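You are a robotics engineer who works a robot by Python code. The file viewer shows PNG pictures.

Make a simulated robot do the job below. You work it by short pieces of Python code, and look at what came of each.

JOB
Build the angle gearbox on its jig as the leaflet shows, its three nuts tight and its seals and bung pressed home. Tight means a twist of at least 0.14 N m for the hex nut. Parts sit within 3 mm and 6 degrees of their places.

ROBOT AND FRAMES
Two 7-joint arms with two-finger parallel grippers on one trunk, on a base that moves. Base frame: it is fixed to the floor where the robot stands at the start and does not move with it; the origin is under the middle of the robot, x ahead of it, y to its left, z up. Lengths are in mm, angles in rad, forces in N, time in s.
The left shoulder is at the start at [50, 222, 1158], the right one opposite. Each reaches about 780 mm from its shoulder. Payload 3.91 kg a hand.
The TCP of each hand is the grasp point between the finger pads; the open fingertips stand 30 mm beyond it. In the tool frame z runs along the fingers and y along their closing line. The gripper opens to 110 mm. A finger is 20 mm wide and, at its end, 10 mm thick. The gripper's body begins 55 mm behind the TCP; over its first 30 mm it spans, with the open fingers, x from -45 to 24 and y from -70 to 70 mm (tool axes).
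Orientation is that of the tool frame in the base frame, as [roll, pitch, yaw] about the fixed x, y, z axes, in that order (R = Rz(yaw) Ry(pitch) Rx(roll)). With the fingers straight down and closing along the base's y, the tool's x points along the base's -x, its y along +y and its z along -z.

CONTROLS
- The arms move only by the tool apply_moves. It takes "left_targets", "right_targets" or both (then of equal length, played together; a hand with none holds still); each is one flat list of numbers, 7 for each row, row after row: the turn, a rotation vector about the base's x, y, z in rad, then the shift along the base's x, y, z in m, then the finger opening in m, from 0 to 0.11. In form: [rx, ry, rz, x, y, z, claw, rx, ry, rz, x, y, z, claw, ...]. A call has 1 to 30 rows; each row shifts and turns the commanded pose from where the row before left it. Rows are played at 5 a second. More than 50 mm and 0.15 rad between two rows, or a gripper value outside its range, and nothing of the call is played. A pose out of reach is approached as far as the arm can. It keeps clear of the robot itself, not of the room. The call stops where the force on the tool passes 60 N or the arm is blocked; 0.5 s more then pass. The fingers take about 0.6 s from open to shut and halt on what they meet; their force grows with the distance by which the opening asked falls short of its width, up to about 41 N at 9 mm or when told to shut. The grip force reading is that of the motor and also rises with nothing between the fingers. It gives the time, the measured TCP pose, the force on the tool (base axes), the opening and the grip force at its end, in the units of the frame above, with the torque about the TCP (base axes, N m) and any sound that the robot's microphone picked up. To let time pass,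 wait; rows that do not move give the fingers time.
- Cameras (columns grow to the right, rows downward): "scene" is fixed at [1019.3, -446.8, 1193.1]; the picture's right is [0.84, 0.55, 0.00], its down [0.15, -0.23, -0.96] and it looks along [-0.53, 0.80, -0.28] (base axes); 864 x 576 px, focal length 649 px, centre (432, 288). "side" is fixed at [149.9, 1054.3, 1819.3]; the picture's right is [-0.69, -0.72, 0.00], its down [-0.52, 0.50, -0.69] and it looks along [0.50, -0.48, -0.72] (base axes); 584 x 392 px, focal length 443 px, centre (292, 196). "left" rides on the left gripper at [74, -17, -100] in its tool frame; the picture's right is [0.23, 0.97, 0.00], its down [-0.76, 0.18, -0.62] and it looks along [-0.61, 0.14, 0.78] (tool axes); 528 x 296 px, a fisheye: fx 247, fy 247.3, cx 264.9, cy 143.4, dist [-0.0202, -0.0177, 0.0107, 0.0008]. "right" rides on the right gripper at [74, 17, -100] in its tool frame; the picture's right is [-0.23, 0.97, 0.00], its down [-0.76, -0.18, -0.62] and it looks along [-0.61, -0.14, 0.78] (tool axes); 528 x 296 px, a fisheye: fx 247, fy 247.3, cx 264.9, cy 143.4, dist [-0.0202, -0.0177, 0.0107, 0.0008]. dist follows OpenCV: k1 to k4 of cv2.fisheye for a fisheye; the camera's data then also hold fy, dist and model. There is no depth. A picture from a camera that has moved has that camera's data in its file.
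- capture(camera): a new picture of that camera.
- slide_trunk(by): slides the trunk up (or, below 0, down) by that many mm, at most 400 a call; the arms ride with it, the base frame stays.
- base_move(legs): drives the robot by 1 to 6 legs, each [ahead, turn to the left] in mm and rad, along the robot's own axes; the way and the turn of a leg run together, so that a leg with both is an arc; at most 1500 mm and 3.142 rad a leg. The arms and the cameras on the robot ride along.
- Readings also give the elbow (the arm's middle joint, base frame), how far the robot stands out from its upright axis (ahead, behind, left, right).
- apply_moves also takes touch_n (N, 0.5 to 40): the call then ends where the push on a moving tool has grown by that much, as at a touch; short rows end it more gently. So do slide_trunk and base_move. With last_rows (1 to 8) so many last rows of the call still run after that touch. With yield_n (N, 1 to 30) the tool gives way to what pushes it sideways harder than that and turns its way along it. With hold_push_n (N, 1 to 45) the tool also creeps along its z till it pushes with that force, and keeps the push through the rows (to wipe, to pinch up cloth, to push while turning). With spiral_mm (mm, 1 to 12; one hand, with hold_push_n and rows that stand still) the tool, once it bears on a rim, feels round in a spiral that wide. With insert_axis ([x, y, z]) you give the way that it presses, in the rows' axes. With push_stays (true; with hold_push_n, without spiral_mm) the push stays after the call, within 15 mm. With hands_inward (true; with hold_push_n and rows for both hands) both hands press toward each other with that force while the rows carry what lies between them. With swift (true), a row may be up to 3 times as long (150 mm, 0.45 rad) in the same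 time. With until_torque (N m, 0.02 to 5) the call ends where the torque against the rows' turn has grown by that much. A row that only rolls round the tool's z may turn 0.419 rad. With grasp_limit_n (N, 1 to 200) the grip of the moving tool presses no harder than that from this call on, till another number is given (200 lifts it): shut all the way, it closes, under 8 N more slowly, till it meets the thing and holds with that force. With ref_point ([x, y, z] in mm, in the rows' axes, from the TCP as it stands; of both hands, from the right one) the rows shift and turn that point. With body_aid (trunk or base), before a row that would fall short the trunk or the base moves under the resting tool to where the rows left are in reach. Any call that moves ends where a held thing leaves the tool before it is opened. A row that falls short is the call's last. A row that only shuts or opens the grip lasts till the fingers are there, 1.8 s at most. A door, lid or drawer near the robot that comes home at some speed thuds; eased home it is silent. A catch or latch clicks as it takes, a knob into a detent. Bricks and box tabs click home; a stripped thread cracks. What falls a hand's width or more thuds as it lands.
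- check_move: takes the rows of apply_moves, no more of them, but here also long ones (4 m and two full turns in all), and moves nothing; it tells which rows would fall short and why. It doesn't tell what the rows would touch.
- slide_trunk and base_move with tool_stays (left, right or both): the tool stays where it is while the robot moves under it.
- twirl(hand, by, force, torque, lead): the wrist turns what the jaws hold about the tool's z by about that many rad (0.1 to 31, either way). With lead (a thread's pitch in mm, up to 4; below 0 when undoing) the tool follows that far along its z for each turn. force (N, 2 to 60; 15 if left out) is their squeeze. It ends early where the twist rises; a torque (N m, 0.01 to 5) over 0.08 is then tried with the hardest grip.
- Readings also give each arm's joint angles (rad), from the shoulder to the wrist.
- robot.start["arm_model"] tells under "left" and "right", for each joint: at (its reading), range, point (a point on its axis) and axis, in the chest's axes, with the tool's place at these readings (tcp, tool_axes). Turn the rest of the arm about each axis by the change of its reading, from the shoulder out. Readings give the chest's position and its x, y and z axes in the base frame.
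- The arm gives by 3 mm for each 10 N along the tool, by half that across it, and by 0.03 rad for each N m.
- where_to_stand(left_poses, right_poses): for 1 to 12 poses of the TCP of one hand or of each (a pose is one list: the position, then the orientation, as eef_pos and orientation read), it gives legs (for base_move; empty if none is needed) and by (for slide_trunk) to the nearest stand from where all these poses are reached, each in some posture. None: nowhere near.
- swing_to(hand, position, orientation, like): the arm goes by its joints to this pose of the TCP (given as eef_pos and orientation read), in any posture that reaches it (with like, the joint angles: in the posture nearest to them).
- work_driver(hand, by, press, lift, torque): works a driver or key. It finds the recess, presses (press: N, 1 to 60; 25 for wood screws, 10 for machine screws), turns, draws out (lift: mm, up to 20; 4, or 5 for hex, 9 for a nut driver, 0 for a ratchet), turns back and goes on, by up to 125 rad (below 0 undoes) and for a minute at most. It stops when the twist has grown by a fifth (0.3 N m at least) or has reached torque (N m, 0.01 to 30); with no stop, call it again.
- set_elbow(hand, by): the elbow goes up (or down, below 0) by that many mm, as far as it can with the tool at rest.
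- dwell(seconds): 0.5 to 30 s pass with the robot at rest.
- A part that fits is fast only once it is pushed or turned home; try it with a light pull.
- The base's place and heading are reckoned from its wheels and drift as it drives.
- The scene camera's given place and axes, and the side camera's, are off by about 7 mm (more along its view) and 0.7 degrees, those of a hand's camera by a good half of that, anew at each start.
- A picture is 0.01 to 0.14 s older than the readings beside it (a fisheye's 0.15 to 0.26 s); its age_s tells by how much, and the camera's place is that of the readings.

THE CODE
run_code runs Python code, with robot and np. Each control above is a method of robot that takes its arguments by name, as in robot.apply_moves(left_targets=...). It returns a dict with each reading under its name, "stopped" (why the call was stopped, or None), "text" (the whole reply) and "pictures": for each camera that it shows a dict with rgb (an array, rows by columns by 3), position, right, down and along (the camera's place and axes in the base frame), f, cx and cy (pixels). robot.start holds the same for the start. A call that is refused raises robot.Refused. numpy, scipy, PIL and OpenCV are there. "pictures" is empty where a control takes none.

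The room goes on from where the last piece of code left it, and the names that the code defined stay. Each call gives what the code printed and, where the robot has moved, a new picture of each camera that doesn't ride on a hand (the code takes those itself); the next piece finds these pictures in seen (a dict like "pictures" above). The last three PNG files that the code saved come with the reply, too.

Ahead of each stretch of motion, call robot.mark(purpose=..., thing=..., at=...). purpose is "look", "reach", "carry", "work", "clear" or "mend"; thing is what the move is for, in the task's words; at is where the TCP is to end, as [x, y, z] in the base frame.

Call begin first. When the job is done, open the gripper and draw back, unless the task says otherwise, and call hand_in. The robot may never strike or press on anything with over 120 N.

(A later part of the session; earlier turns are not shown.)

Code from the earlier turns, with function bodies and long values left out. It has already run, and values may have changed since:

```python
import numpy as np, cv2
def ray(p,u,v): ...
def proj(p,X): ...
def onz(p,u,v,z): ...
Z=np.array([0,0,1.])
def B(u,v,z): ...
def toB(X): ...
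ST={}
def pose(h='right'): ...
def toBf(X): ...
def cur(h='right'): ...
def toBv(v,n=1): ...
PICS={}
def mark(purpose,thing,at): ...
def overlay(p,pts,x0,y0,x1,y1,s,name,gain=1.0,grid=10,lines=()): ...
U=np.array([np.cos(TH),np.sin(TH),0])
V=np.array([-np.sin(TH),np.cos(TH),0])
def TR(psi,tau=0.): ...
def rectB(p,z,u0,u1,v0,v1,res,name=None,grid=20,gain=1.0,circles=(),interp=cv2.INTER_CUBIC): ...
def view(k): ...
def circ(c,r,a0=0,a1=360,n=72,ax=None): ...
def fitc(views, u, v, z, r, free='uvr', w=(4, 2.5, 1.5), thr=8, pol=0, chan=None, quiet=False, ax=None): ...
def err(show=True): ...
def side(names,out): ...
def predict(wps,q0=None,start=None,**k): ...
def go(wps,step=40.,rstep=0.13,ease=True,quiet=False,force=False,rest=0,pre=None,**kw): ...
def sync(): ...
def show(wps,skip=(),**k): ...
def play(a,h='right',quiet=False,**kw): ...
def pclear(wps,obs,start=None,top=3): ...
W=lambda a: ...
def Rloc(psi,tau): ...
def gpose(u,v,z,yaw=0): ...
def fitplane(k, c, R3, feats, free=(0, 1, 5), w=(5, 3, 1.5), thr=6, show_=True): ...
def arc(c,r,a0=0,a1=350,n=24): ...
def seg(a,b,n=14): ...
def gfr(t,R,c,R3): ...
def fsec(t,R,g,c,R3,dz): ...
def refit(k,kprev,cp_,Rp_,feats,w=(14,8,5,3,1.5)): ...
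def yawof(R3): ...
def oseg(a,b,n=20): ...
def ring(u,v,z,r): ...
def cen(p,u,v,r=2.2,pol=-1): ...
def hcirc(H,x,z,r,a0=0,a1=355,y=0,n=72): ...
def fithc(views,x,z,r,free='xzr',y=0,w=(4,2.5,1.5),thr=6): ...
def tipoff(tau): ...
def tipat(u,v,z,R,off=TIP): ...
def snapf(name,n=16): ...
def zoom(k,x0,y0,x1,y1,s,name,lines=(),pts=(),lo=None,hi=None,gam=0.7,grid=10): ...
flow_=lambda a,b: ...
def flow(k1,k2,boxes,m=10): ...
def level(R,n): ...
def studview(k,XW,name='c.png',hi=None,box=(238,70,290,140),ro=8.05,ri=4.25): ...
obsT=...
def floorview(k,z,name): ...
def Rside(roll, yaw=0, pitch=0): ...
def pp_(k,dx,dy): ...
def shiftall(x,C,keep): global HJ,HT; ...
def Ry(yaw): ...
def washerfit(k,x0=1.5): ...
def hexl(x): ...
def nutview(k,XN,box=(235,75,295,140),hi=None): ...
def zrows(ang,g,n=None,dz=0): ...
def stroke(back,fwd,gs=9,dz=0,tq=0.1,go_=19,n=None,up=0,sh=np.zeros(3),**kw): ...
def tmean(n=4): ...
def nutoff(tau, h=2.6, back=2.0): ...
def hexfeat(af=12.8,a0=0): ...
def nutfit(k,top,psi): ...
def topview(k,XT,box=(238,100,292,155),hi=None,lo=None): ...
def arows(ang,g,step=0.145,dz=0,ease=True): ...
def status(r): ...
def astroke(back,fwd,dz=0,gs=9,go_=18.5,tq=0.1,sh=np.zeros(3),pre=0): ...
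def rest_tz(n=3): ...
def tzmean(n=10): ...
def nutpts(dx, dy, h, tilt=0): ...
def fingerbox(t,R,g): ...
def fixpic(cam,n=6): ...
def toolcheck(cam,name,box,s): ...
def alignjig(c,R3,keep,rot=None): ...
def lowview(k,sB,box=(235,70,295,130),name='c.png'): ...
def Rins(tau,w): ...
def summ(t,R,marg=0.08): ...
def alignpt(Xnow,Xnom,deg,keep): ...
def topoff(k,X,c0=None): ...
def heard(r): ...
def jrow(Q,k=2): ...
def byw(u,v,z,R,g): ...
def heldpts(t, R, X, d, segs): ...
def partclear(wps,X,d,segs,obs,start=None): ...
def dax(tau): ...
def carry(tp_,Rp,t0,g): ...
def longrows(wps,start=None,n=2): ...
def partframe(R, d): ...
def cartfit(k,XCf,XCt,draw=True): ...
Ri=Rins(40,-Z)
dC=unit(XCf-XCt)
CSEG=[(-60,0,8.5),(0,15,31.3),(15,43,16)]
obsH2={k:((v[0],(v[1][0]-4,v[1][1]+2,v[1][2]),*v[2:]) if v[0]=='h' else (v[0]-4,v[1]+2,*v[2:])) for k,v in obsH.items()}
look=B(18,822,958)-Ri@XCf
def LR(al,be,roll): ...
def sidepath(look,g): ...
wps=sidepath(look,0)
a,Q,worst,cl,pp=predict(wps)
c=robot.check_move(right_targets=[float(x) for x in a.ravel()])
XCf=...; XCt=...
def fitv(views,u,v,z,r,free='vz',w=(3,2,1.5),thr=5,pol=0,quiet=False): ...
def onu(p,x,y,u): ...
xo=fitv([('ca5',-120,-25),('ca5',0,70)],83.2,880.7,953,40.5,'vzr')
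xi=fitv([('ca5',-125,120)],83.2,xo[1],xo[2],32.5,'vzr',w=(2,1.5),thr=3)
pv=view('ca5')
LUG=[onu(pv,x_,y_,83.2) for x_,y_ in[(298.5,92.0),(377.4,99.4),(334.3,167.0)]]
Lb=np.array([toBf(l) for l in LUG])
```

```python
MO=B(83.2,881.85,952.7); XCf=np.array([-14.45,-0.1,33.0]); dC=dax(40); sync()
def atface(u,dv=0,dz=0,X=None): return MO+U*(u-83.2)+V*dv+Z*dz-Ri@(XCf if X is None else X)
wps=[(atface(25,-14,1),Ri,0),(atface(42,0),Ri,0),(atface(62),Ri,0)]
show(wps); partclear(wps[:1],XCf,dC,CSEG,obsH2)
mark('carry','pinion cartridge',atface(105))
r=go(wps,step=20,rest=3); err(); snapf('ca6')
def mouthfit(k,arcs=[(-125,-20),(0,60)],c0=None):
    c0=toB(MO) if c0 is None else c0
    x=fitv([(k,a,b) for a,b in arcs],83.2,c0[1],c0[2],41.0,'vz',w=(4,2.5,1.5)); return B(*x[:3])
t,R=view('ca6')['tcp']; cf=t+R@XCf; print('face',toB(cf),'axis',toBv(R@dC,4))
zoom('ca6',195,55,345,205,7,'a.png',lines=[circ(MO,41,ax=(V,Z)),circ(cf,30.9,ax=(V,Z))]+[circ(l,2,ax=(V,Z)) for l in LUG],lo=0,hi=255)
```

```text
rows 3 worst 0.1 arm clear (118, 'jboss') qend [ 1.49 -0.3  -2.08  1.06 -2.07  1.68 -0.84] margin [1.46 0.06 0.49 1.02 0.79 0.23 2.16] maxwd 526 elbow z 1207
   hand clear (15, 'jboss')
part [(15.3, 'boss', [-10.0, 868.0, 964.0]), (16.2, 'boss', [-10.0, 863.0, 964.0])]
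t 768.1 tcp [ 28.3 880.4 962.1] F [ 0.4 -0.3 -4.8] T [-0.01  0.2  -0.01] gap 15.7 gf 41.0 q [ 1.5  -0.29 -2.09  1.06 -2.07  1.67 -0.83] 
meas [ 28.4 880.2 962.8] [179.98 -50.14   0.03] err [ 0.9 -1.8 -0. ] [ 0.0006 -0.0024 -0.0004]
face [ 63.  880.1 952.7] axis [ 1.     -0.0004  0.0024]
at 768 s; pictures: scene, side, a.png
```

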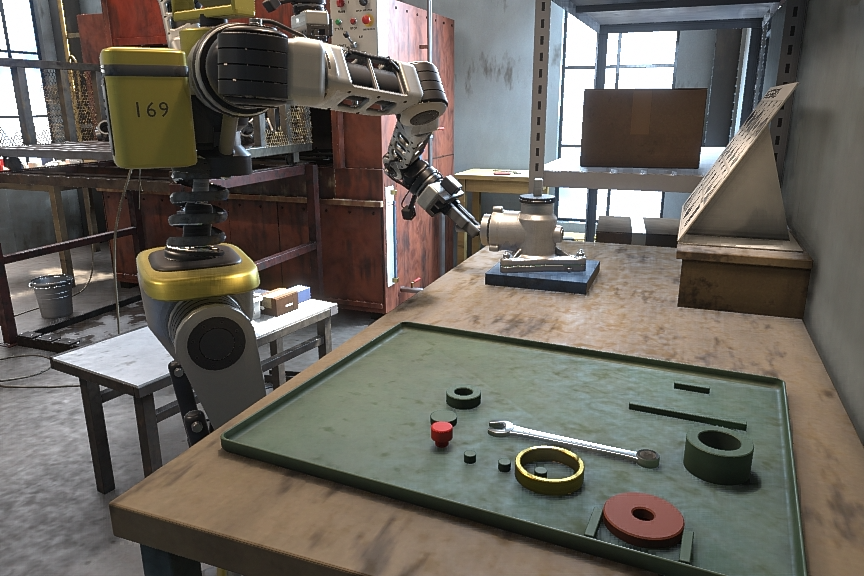

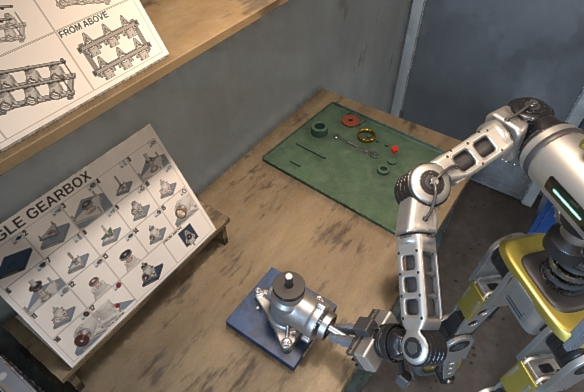

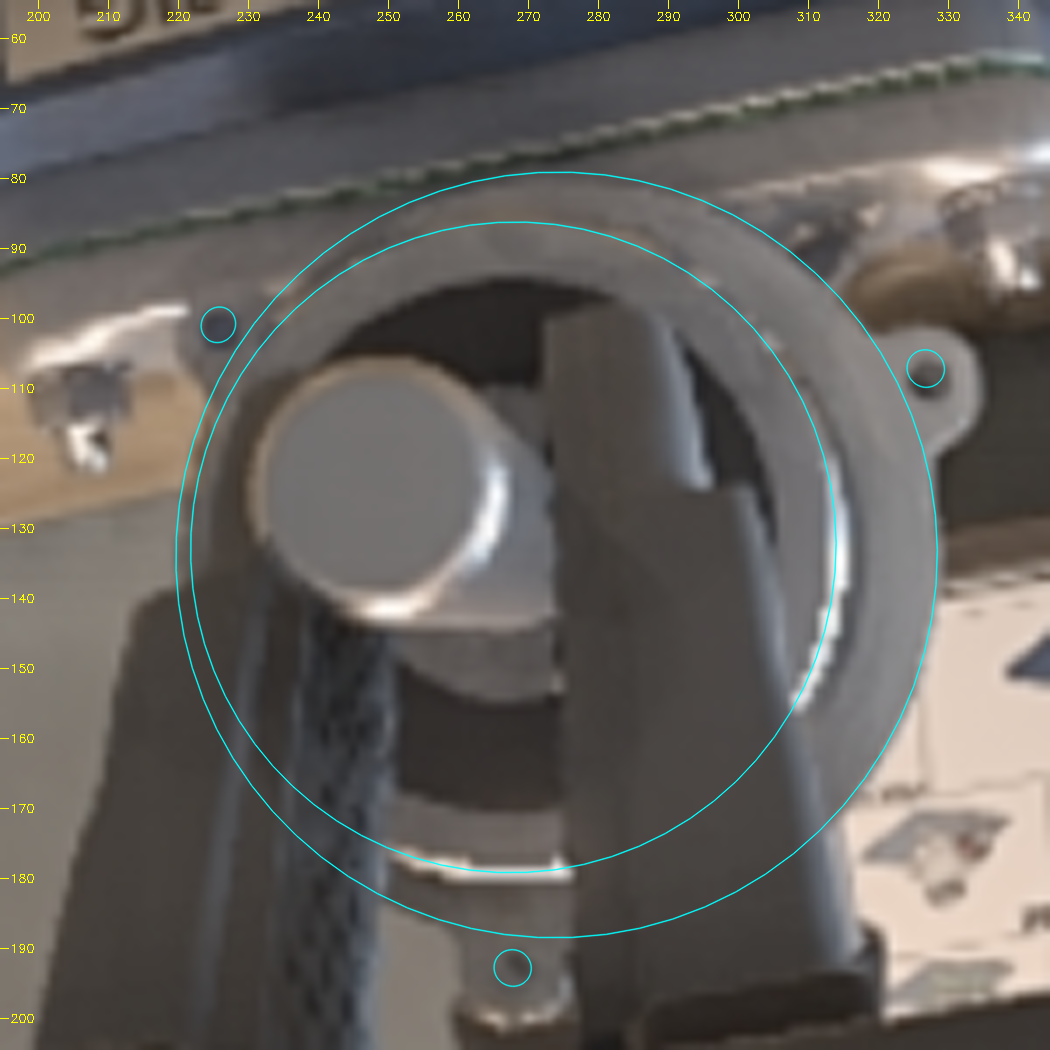

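```python
def lugfit(k,rad=3.6):
    p=view(k); g=p['rgb'].astype(np.float32).mean(2); out=[]
    for l in LUG:
        c=proj(p,l)[0]
        for it in range(4):
            yy,xx=np.mgrid[int(c[1])-7:int(c[1])+9,int(c[0])-7:int(c[0])+9]; rr=np.hypot(xx-c[0],yy-c[1]); v_=g[yy,xx]
            bg=np.median(v_[(rr>rad)&(rr<rad+1.5)]); w=np.clip(bg*0.9-v_,0,None)*(rr<=rad)
            if w.sum()<1: break
            c=np.array([(w*xx).sum(),(w*yy).sum()])/w.sum()
        out.append(toBf(onu(p,c[0],c[1],83.2))-toBf(l))
    out=np.array(out); print('lugs',out[:,1:].round(2).tolist()); return out
o5=lugfit('ca5'); o6=lugfit('ca6')
m=MO+(o6.mean(0)[1])*V+(o6.mean(0)[2])*Z; d=m-cf; d=d-U*(d@U); print(toBv(d))
p,Rc,g=cur()
r=go([(p+d*0.8+U*1.5,Rc,0)],step=2,ease=False,rest=1,quiet=True); snapf('ca7',8); o7=lugfit('ca7'); t,R=view('ca7')['tcp']; cf=t+R@XCf
d=MO+(o7.mean(0)[1])*V+(o7.mean(0)[2])*Z-cf; print(toBv(d)); d=d-U*(d@U)
if np.linalg.norm(d)<1.3:
    p,Rc,g=cur(); r=go([(p+d*0.6+U*2,Rc,0),(p+d*0.6+U*16,Rc,0)],step=2,ease=False,touch_n=5); err(); print(toB(pose()[0]+pose()[1]@XCf),heard(r))
```

```text
lugs [[-0.06, 0.12], [-0.07, 0.33], [-0.09, 0.1]]
lugs [[0.26, 0.85], [-0.04, 1.53], [0.77, -0.14]]
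[0.  2.1 0.7]
lugs [[1.33, -0.18], [1.05, 0.79], [2.24, -1.16]]
[19.1  0.9 -0. ]
t 770.9 tcp [ 37.8 882.7 962.7] F [-1.   0.4 -6.8] T [0.02 0.22 0.  ] gap 15.7 gf 40.9 q [ 1.5  -0.28 -2.09  1.06 -2.07  1.66 -0.85] stopped in row 8 (right hand): the force on the tool changed by as much as was asked; the commanded pose now lies on the row's line, as far along as the tool got
meas [ 37.1 882.9 963. ] [179.98 -49.97   0.08] err [-0.7 -1.1 -0.4] [ 0.0014  0.0006 -0.0004]
[ 72.4 882.6 952.5] []
at 771 s; pictures: scene, side
```

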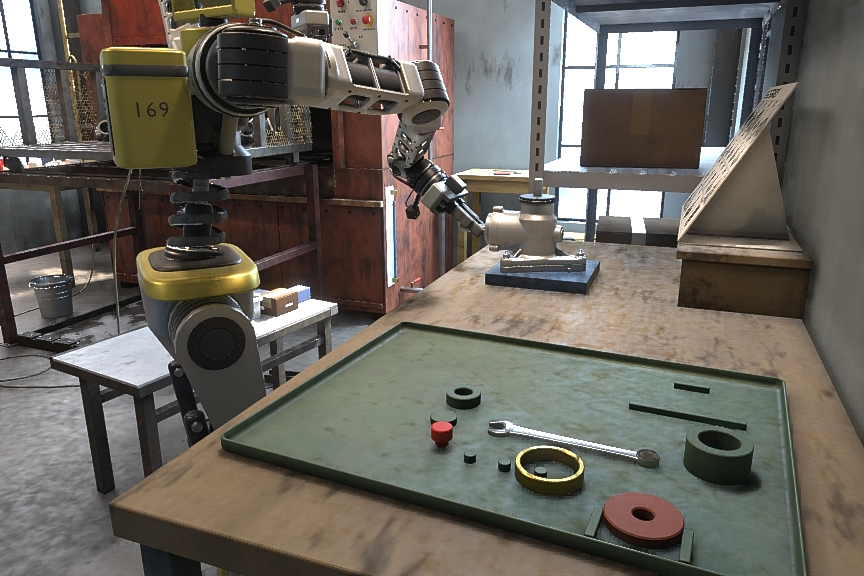

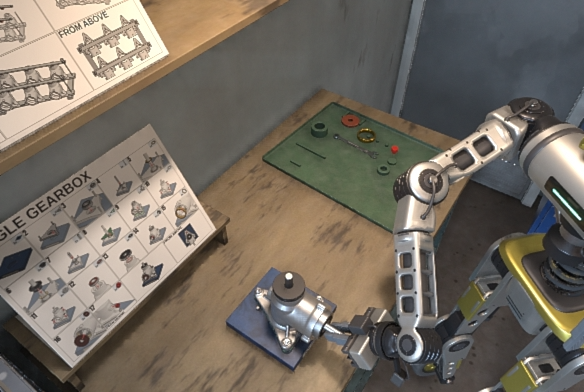

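```python
snapf('ca8'); o8=lugfit('ca8'); t,R=view('ca8')['tcp']; Xf,Xt=cartfit('ca8',XCf,XCt,draw=False); cf=t+R@Xf; print(toB(cf),toBv(MO+(o8.mean(0)[1])*V+(o8.mean(0)[2])*Z-cf))
zoom('ca8',195,55,345,205,7,'a.png',lines=[circ(l,2,ax=(V,Z)) for l in LUG],lo=0,hi=255); overlay(fixpic('S0'),[],460,195,530,265,13,'b.png',grid=10); overlay(fixpic('D0'),[],300,295,360,350,15,'c.png',grid=10)
```

```text
lugs [[0.81, -0.83], [0.78, 0.2], [1.87, -1.53]]
plane ca8 [-0.12  0.06  0.55] [0. 0. 0.] 56 0.3 0.75
plane ca8 [ 0.51 -0.48  0.  ] [0. 0. 0.] 13 0.32 0.62
face [-14.   -0.   32.7] end [ 23.5  -0.4 -12.6] tau 39.68 dy 0.33
[ 71.1 882.8 952.7] [12.1  0.2 -0.8]
at 771 s; pictures: a.png, b.png, c.png
```

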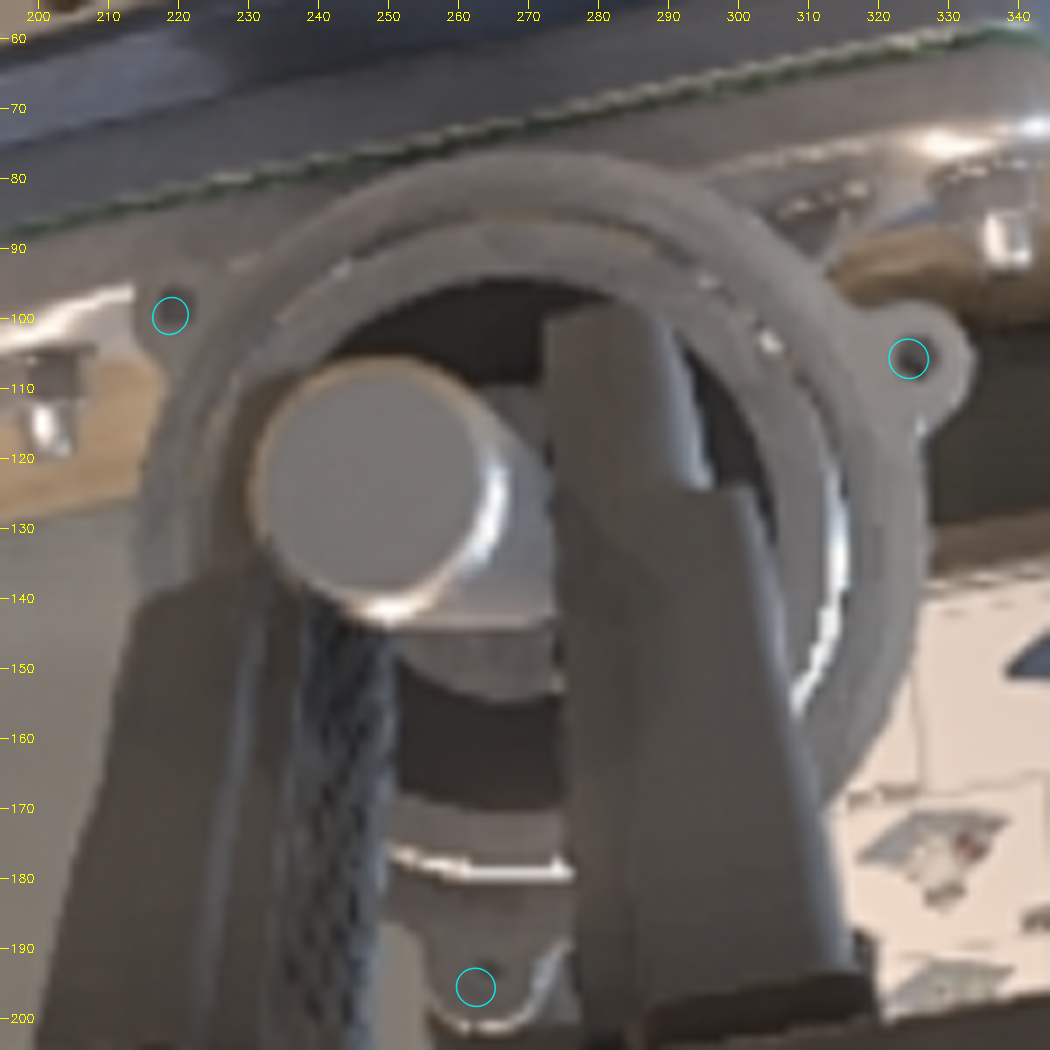

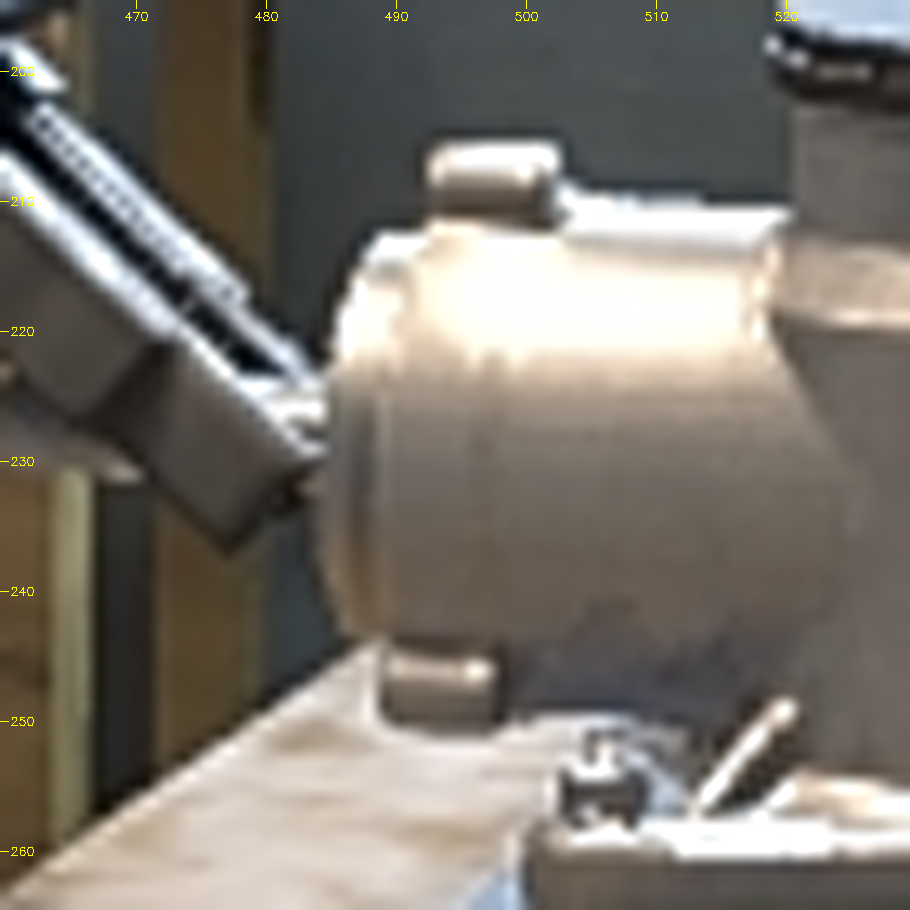

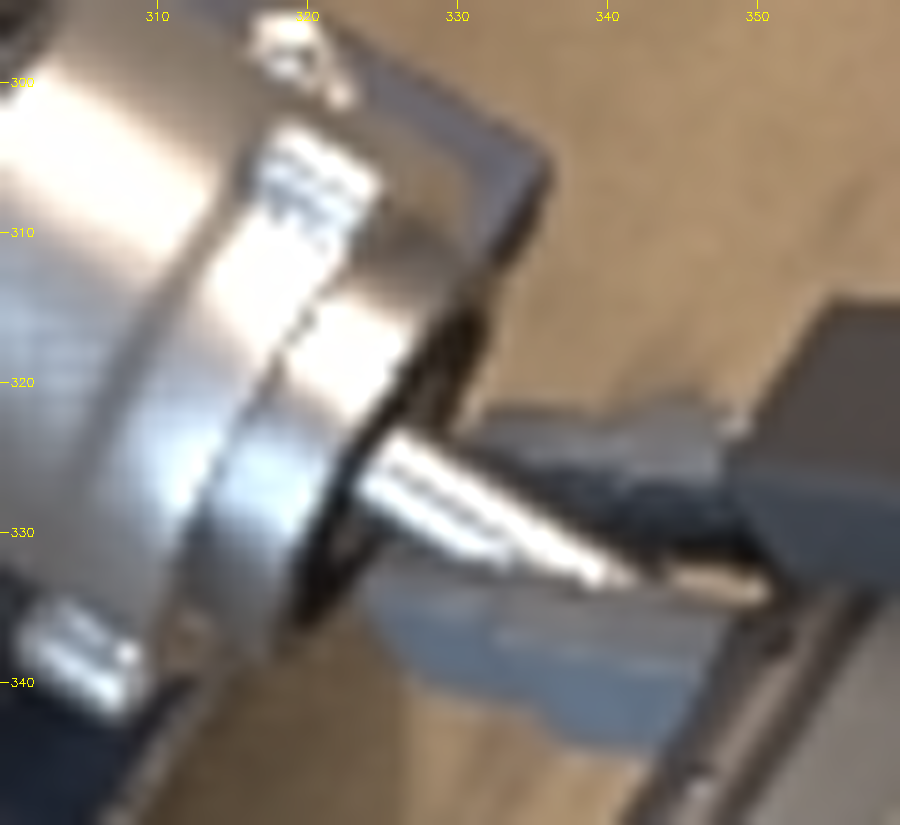

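```python
rows=[[0,0,0,*((-Z*0.3+U*0.35)/1000),0.0]]*4+[[0]*7]
r=play(rows); print(toB(pose()[0]+pose()[1]@XCf))
if abs(np.array(ST['right_wrist_force'])@U)<2.5:
    p,Rc,g=cur(); r=go([(p+U*14,Rc,0)],step=2,ease=False,touch_n=6); print(toB(pose()[0]+pose()[1]@XCf),heard(r))
snapf('ca9'); o9=lugfit('ca9'); t,R=view('ca9')['tcp']; Xf,Xt=cartfit('ca9',XCf,XCt); cf=t+R@Xf; print(toB(cf),toBv(MO+(o9.mean(0)[1])*V+(o9.mean(0)[2])*Z-cf))
```

```text
t 771.9 tcp [ 38.6 883.8 962.6] F [-1.1 -1.1 -5.2] T [ 0.01  0.16 -0.05] gap 15.7 gf 40.8 q [ 1.5  -0.28 -2.09  1.04 -2.07  1.65 -0.85] 
[ 73.2 883.7 952.6]
t 773.8 tcp [ 47.7 882.7 962.1] F [ 0.1 -2.6 -4.2] T [-0.05  0.18 -0.12] gap 15.7 gf 41.2 q [ 1.5  -0.27 -2.1   1.04 -2.07  1.64 -0.86] stopped in row 7 (right hand): the force on the tool changed by as much as was asked; the commanded pose now lies on the row's line, as far along as the tool got
[ 82.3 882.4 952. ] []
lugs [[0.51, 0.47], [0.46, 1.45], [1.46, -0.55]]
plane ca9 [-0.13  0.01  0.3 ] [0. 0. 0.] 53 0.31 0.85
plane ca9 [ 0.43 -0.58  0.  ] [0. 0. 0.] 14 0.25 0.64
face [-14.2  -0.1  32.9] end [ 23.6  -0.5 -12.5] tau 39.75 dy 0.38
[ 81.8 882.6 953.1] [1.4 0.1 0.1]
at 774 s; pictures: scene, side, a.png
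```

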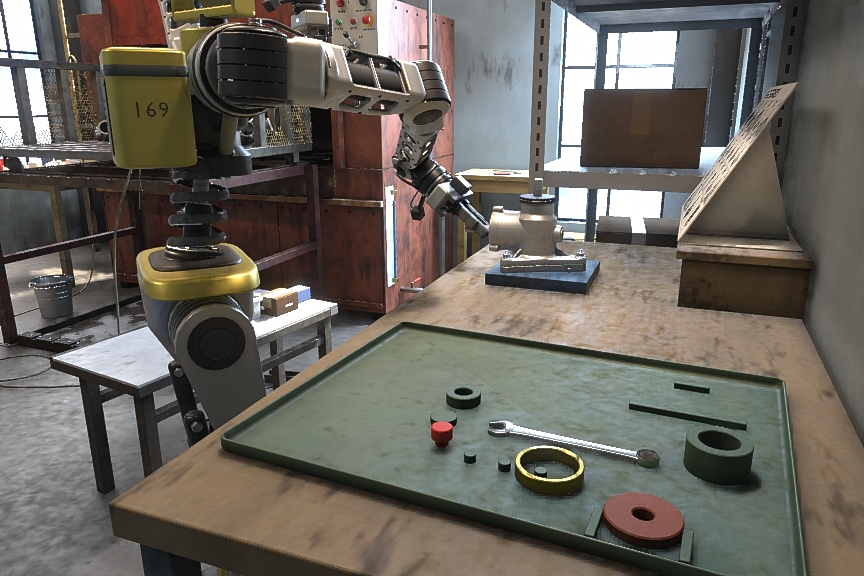

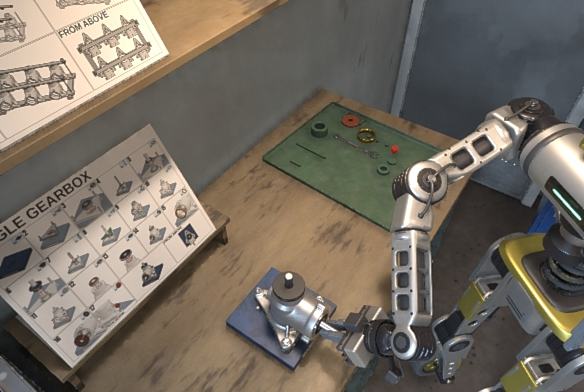

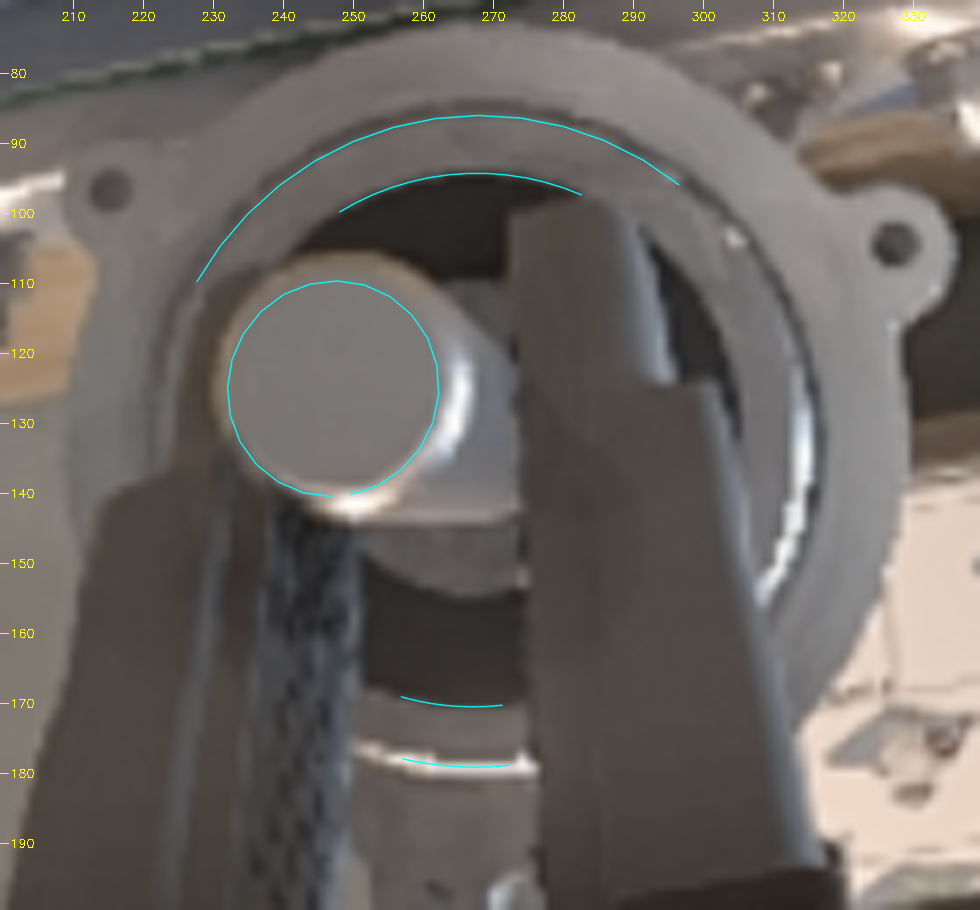

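```python
rows=[[0,0,0,*((-V*0.3+U*0.35)/1000),0.0]]*3+[[0]*7]
r=play(rows); print(toB(pose()[0]+pose()[1]@XCf))
if abs(np.array(ST['right_wrist_force'])@U)<3:
    p,Rc,g=cur(); r=go([(p+U*28,Rc,0)],step=2,ease=False,touch_n=8); print(toB(pose()[0]+pose()[1]@XCf),heard(r))
snapf('ca10'); o9=lugfit('ca10'); t,R=view('ca10')['tcp']; Xf,Xt=cartfit('ca10',XCf,XCt); cf=t+R@Xf; print(toB(cf),toBv(MO+(o9.mean(0)[1])*V+(o9.mean(0)[2])*Z-cf))
```

```text
t 774.6 tcp [ 47.9 882.7 962.1] F [-0.  -2.  -2.7] T [-0.03  0.17 -0.09] gap 15.7 gf 41.1 q [ 1.5  -0.26 -2.1   1.04 -2.07  1.64 -0.86] 
[ 82.5 882.5 952.1]
t 777.7 tcp [ 75.3 881.7 962.6] F [-4.  -2.4 -3.7] T [ 0.07  0.04 -0.33] gap 15.7 gf 40.7 q [ 1.51 -0.22 -2.11  1.04 -2.08  1.6  -0.89] heard: snap
[109.9 881.4 952.5] ['heard: snap']
lugs [[0.88, -0.59], [0.86, 0.32], [0.15, 2.59]]
plane ca10 [-0.32 -0.1   0.09] [0. 0. 0.] 48 0.28 0.92
plane ca10 [-0.36 -1.02  0.  ] [0. 0. 0.] 11 0.25 0.73
face [-14.1  -0.2  33.1] end [ 24.2  -0.9 -12. ] tau 40.33 dy 0.7
[108.3 882.4 952.3] [-25.1   0.1   1.2]
at 778 s; pictures: scene, side, a.png
```

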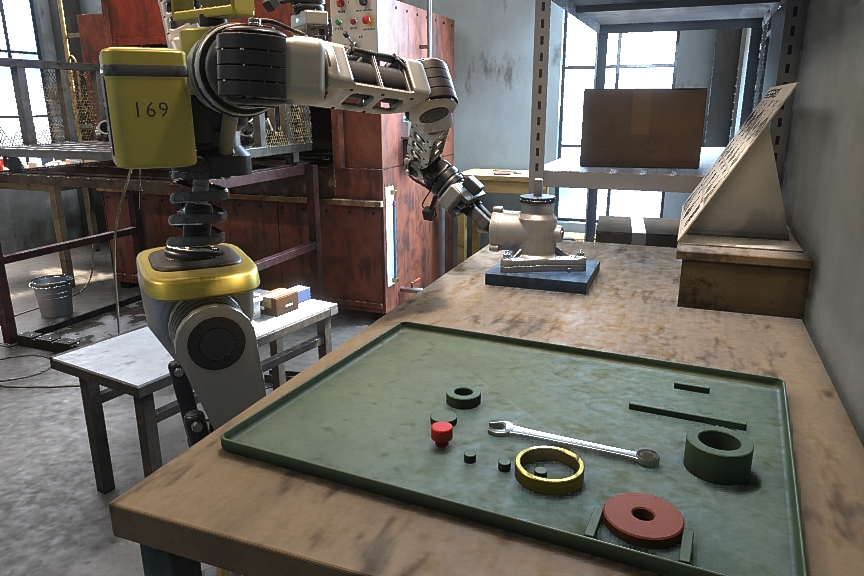

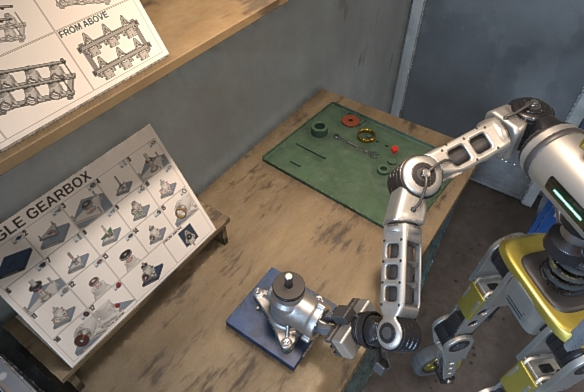

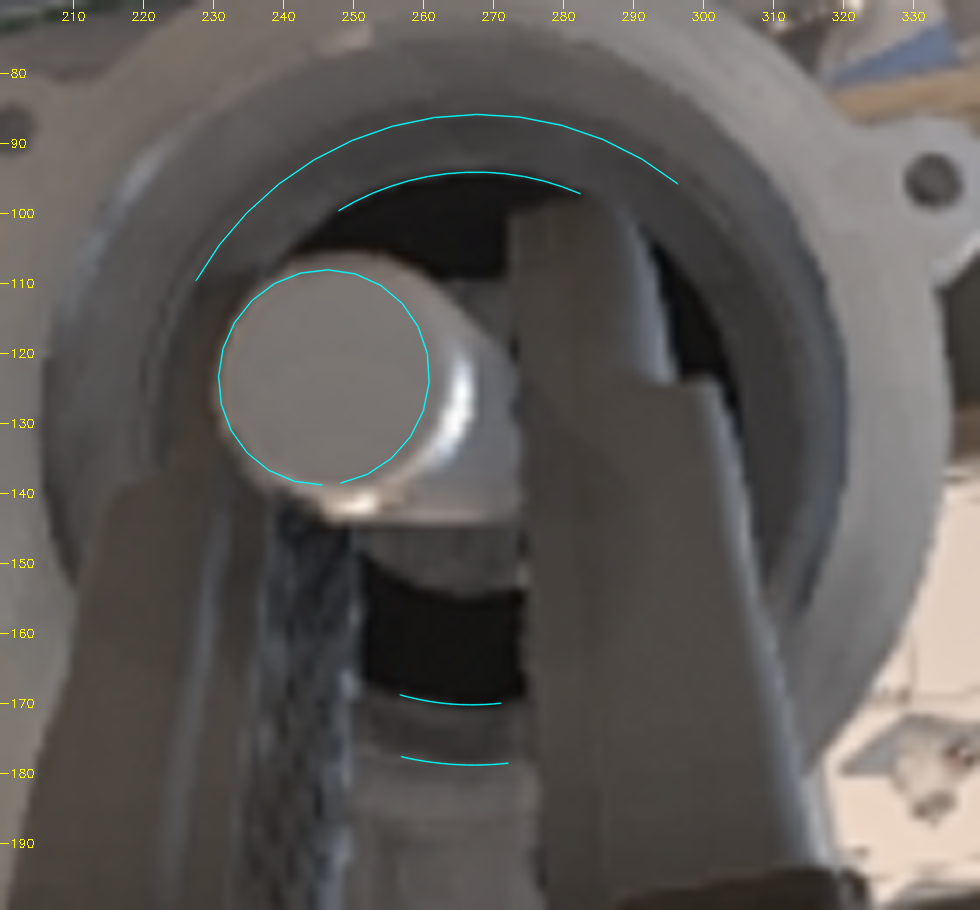

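```python
mark('work','pinion cartridge',pose()[0])
r=play([[0,0,0,*(U*0.0015),0.0]]*2+[[0]*7]*2); snapf('ca11',8); flow('ca10','ca11',[(322,86,342,106),(236,108,268,140)]); print(heard(r))
```

```text
t 778.6 tcp [ 74.7 883.6 961.2] F [-10.   -3.1  -4.6] T [ 0.02  0.06 -0.33] gap 15.7 gf 41.1 q [ 1.51 -0.22 -2.11  1.04 -2.08  1.6  -0.89] 
[(-0.17, -0.01, 0.99), (0.06, -0.06, 0.99)]
[]
at 779 s; pictures: scene, side
```

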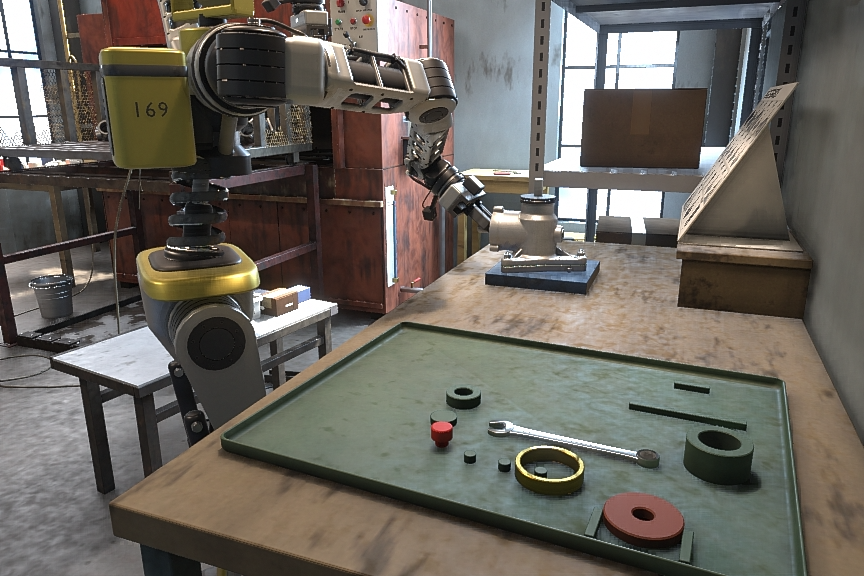

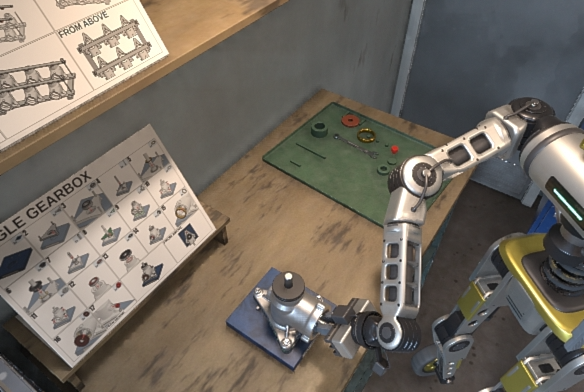

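```python
PICS['s_779']=dict(rgb=fixpic('S0',12)['rgb']); Sn=view('s_779')
cam=toB(Sn['position']); 
def near(c): return np.degrees(np.arctan2(cam[1]-c[1],cam[0]-c[0]))
c=toB(onz(Sn,549.3,463.5,879)); a=near(c); print(c,a)
xt=fitc([('s_779',a+110,a+250),('s_779',a-70,a+70)],c[0],c[1],879,31.3,free='uvr',pol=-1,w=(2,1.5),thr=10)
xb=fitc([('s_779',a-70,a+70)],xt[0],xt[1],864,xt[3]+.3,free='z',pol=1,w=(3,2),thr=5)
xi=fitc([('s_779',a+100,a+260),('s_779',a-70,a+70)],xt[0],xt[1],879,27,free='r',pol=1,w=(2,1.5),thr=10)
c=toB(onz(Sn,643.2,514.5,873)); a=near(c); print(c,a)
st=fitc([('s_779',a+100,a+260),('s_779',a-70,a+70)],c[0],c[1],872.5,31.3,free='uvr',w=(2,1.5),thr=10)
sb=fitc([('s_779',a-55,a+25)],st[0],st[1],864,st[3],free='z',pol=1,w=(3,2),thr=4)
overlay(Sn,[],500,435,710,565,8,'a.png',grid=10,lines=[circ(B(*xt[:3]),xt[3]),circ(B(*xb[:3]),xb[3]),circ(B(*xi[:3]),xi[3]),circ(B(*st[:3]),st[3]),circ(B(*sb[:3]),sb[3])])
rectB(Sn,868,280,490,70,260,0.2,'b.png',gain=1.5)
```

```text
[344.5 168.7 879. ] -80.09081657356025
{'u': 343.71, 'v': 170.72, 'z': 879.0, 'r': 30.93} n 142 med 0.15 inl 0.9
{'u': 343.71, 'v': 170.72, 'z': 863.06, 'r': 31.23} n 63 med 0.88 inl 0.41
{'u': 343.71, 'v': 170.72, 'z': 879.0, 'r': 26.9} n 142 med 0.16 inl 0.89
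[429.8 128.7 873. ] -89.15730364471922
{'u': 429.43, 'v': 129.51, 'z': 872.5, 'r': 31.88} n 141 med 0.13 inl 0.92
{'u': 429.43, 'v': 129.51, 'z': 864.77, 'r': 31.88} n 71 med 0.28 inl 0.8
at 779 s; pictures: a.png, b.png
```

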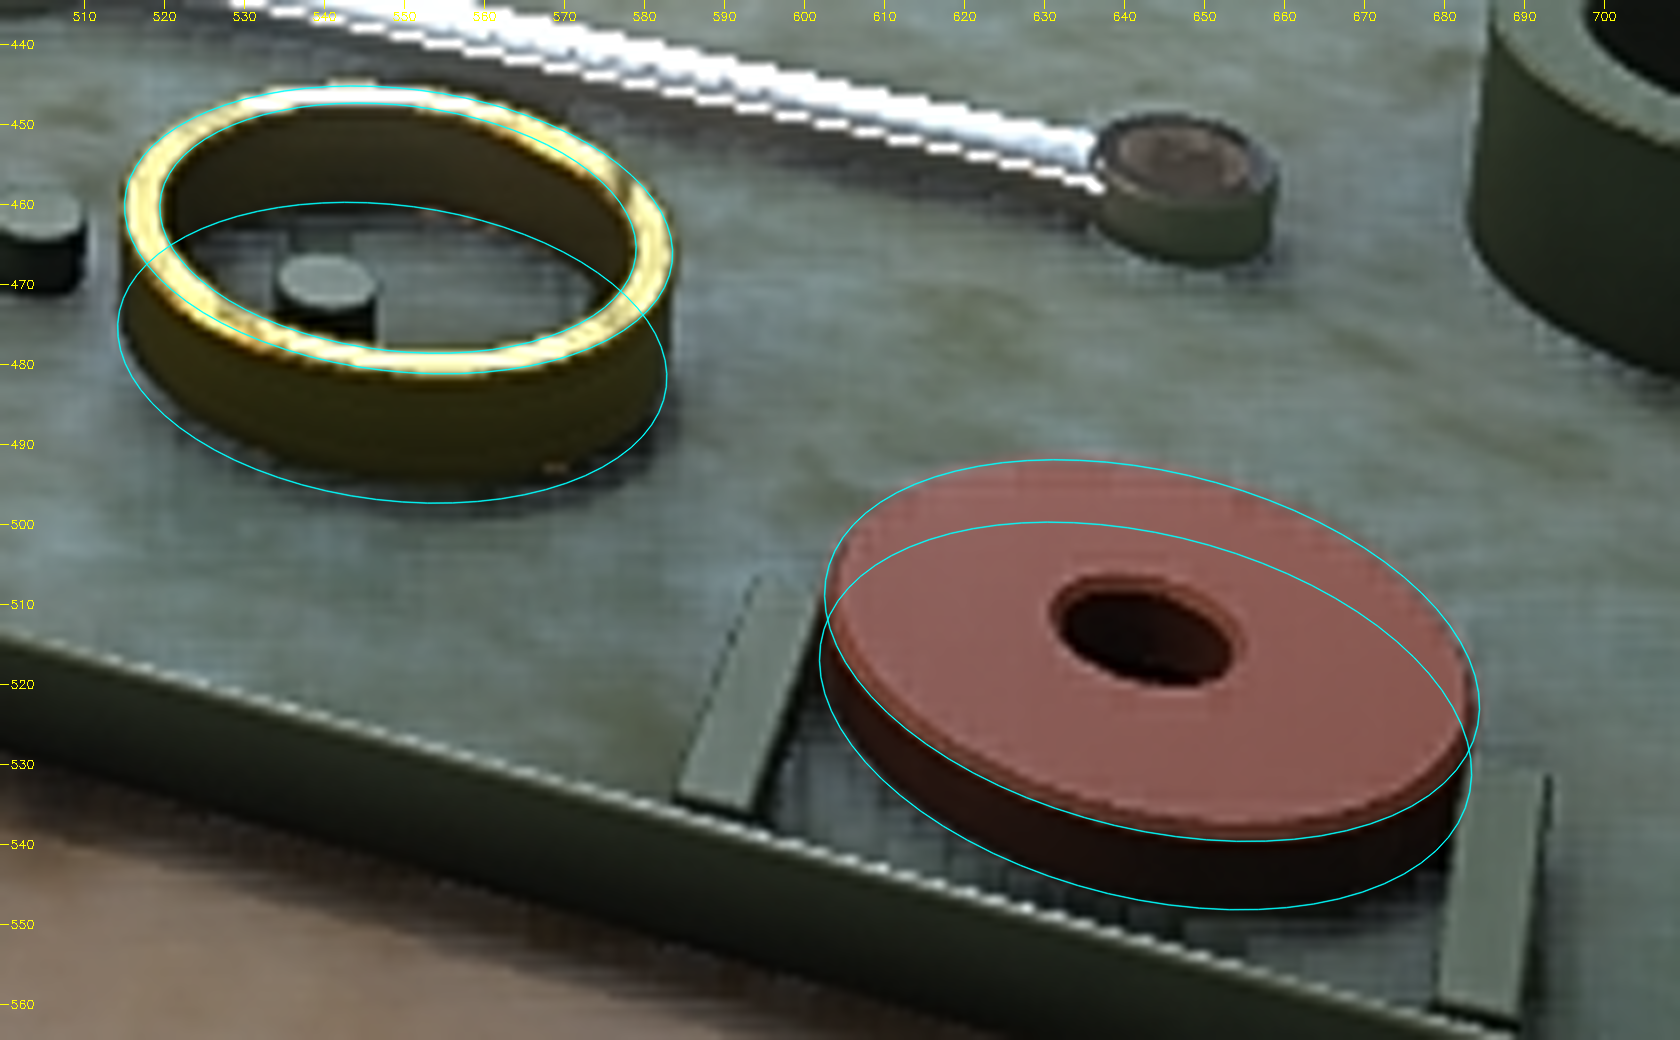

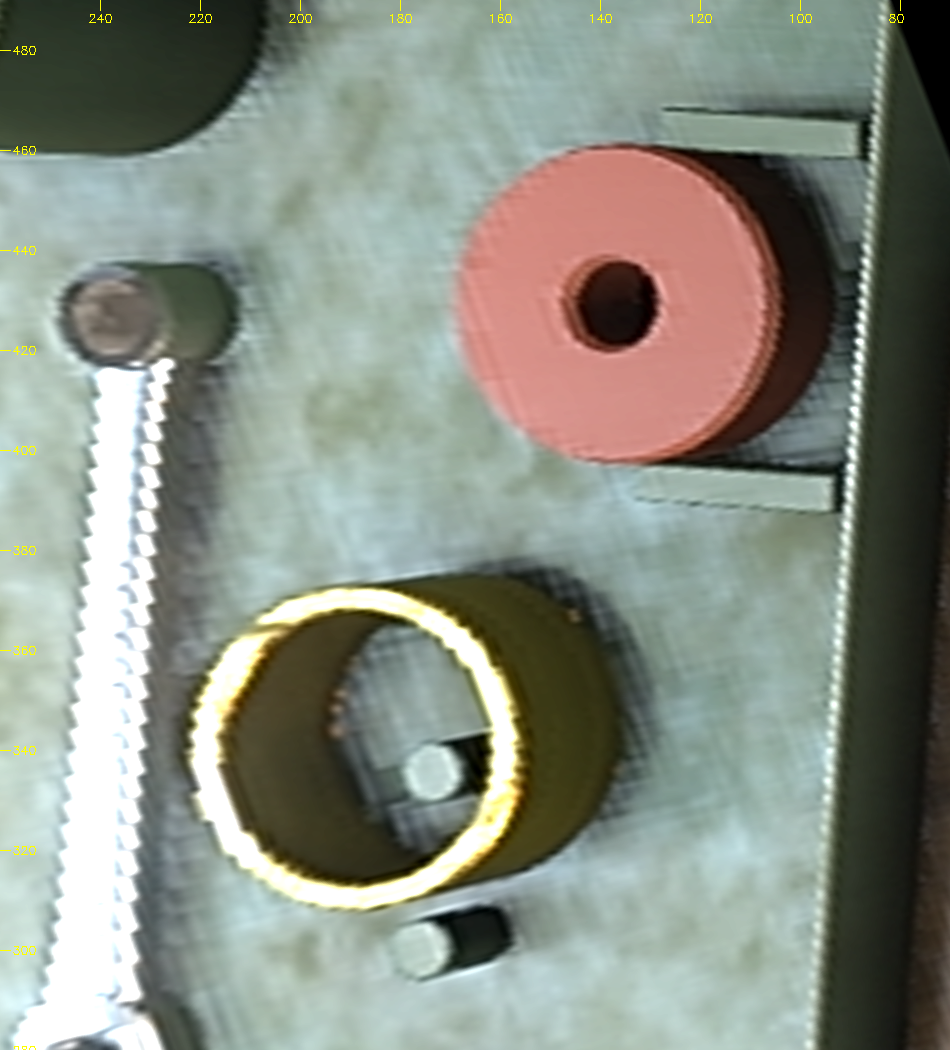

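```python
pv=view('n3d'); t,R=pv['tcp']
print('finger edge px',[(z_,proj(pv,t+R@np.array([10,6.5+y_,z_]))[0].round(1).tolist()) for z_,y_ in[(30,0),(30,10),(15,10),(12,10),(10,10),(10,14),(12,14)]])
CORN_=np.array([-10,0,30.]); Rr=TR(35,40); hov=B(342.5,173,903)-Rr@CORN_
mark('clear','pinion cartridge',pose()[0]-Ri[:,2]*48)
r=play([[0,0,0,*((-U*4.2-V*0.9-Z*0.6)/1000),0.0],[0,0,0,0,0,0,0.0225]]); snapf('ca12',6); flow('ca11','ca12',[(322,86,342,106),(236,108,268,140)])
p,R,g=cur()
wps=[(p-R[:,2]*25,R,22.5),(p-R[:,2]*52,R,23),byw(-125,790,1140,LR(8,42,168),40),byw(125,630,1160,LR(20,22,100),65),byw(255,330,1135,LR(33,34,25),80),(hov,Rr,80)]
print([toB(w[0]).round().tolist() for w in wps]); show(wps)
obsH2['pin']=('h',(108,881.9,952.7),180,61,8.6); pclear(wps[2:],obsH2,start=wps[1]); pclear(wps,obsT); a,Q,worst,cl,pp=predict(wps); jrow(Q,4)
zoom('ca12',195,55,345,205,6,'a.png',lo=0,hi=255)
```

```text
finger edge px [(30, [268.5, 100.4]), (30, [285.2, 97.2]), (15, [287.2, 110.4]), (12, [287.6, 113.3]), (10, [288.0, 115.3]), (10, [295.5, 113.9]), (12, [295.1, 111.9])]
t 780.0 tcp [ 75.4 882.8 961.5] F [ 0.  -0.3 -0.5] T [-0.04  0.03 -0.01] gap 22.3 gf 0.1 q [ 1.51 -0.21 -2.11  1.04 -2.09  1.59 -0.9 ] 
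[(-0.39, 1.08, 0.96), (-1.35, 1.62, 0.96)]
[[56.0, 882.0, 978.0], [36.0, 882.0, 995.0], [1.0, 808.0, 999.0], [192.0, 654.0, 984.0], [344.0, 388.0, 978.0], [333.0, 166.0, 932.0]]
rows 26 worst 0.2 arm clear (95, 'jboss') qend [ 1.79  2.27 -2.13  1.45 -1.1   0.63 -0.9 ] margin [1.17 0.16 0.44 0.45 0.71 0.27 2.1 ] maxwd 522 elbow z 1191
   hand clear (-12, 'jboss')
[(8.4, 'f+', 'pin', [31.0, 876.0, 996.0]), (15.2, 'f-', 'pin', [31.0, 876.0, 996.0]), (23.0, 'f+', 'boss', [31.0, 876.0, 996.0])]
[(25.2, 'f+', 'ring', [333.0, 166.0, 932.0]), (25.8, 'f-', 'ring', [333.0, 166.0, 932.0]), (37.1, 'f+', 'N3', [333.0, 166.0, 932.0])]
[[ 1.54 -0.23 -2.09  1.08 -2.06  1.64 -0.88]
 [ 1.62  0.09 -1.94  1.81 -2.02  1.74 -0.3 ]
 [ 1.61  0.62 -1.91  2.01 -2.1   1.53 -0.08]
 [ 1.57  1.14 -1.87  2.06 -2.14  1.24 -0.01]
 [ 1.53  1.6  -1.87  1.99 -2.11  0.9   0.04]
 [ 1.51  1.97 -1.92  1.88 -1.86  0.59 -0.04]
 [ 1.74  2.24 -2.12  1.52 -1.14  0.58 -0.83]]
at 780 s; pictures: scene, side, a.png
```

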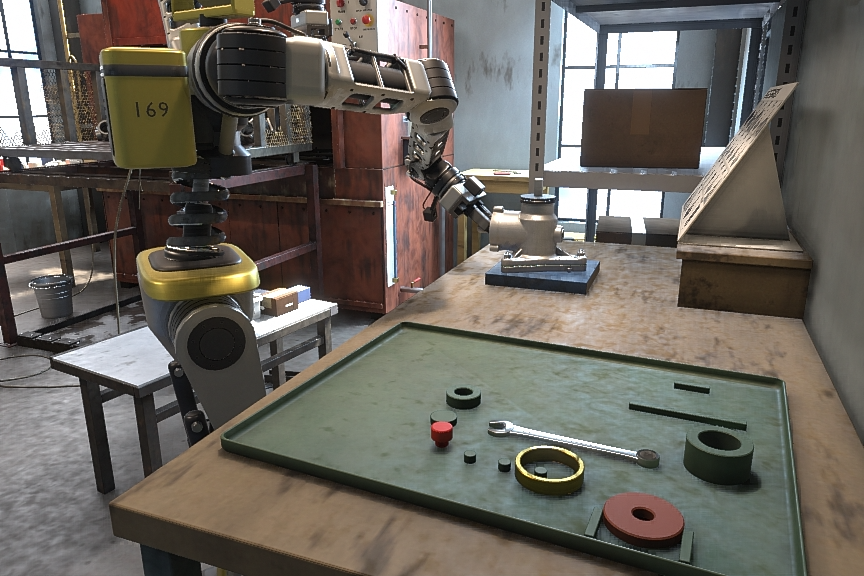

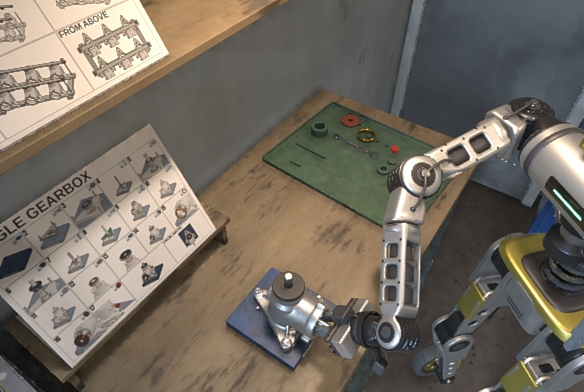

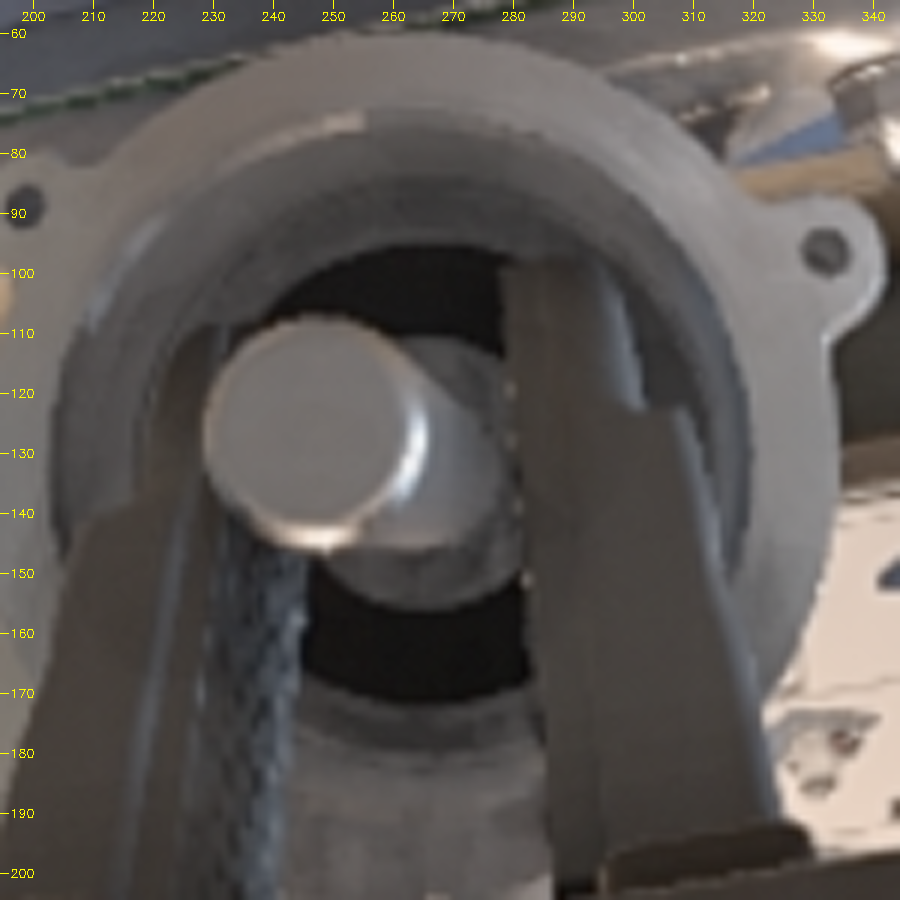

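```python
wps[1]=(p-R[:,2]*56,R,23)
mark('reach','brass ring',hov)
r=go(wps,rest=3); err(); snapf('br1')
x=fitc(['br1'],342.5,173,878.3,29,free='uv',w=(6,4),quiet=True)
zoom('br1',0,0,528,296,3,'a.png',lines=[circ(B(342.5,173,878.3),31.3),circ(B(342.5,173,878.3),26.9),circ(B(428,133,872.5),32)],lo=0,hi=255,gam=0.8,grid=50)
```

```text
t 786.7 tcp [334.  167.8 931.3] F [ 0.5  0.  -0.1] T [-0.01 -0.08  0.04] gap 80.6 gf 0.2 q [ 1.82  2.27 -2.13  1.45 -1.14  0.65 -0.88] 
meas [333.6 168.  932.3] [34.91 39.6  -0.15] err [ 0.7  1.7 -0.1] [-0.0018  0.0072 -0.0015]
at 787 s; pictures: scene, side, a.png
```

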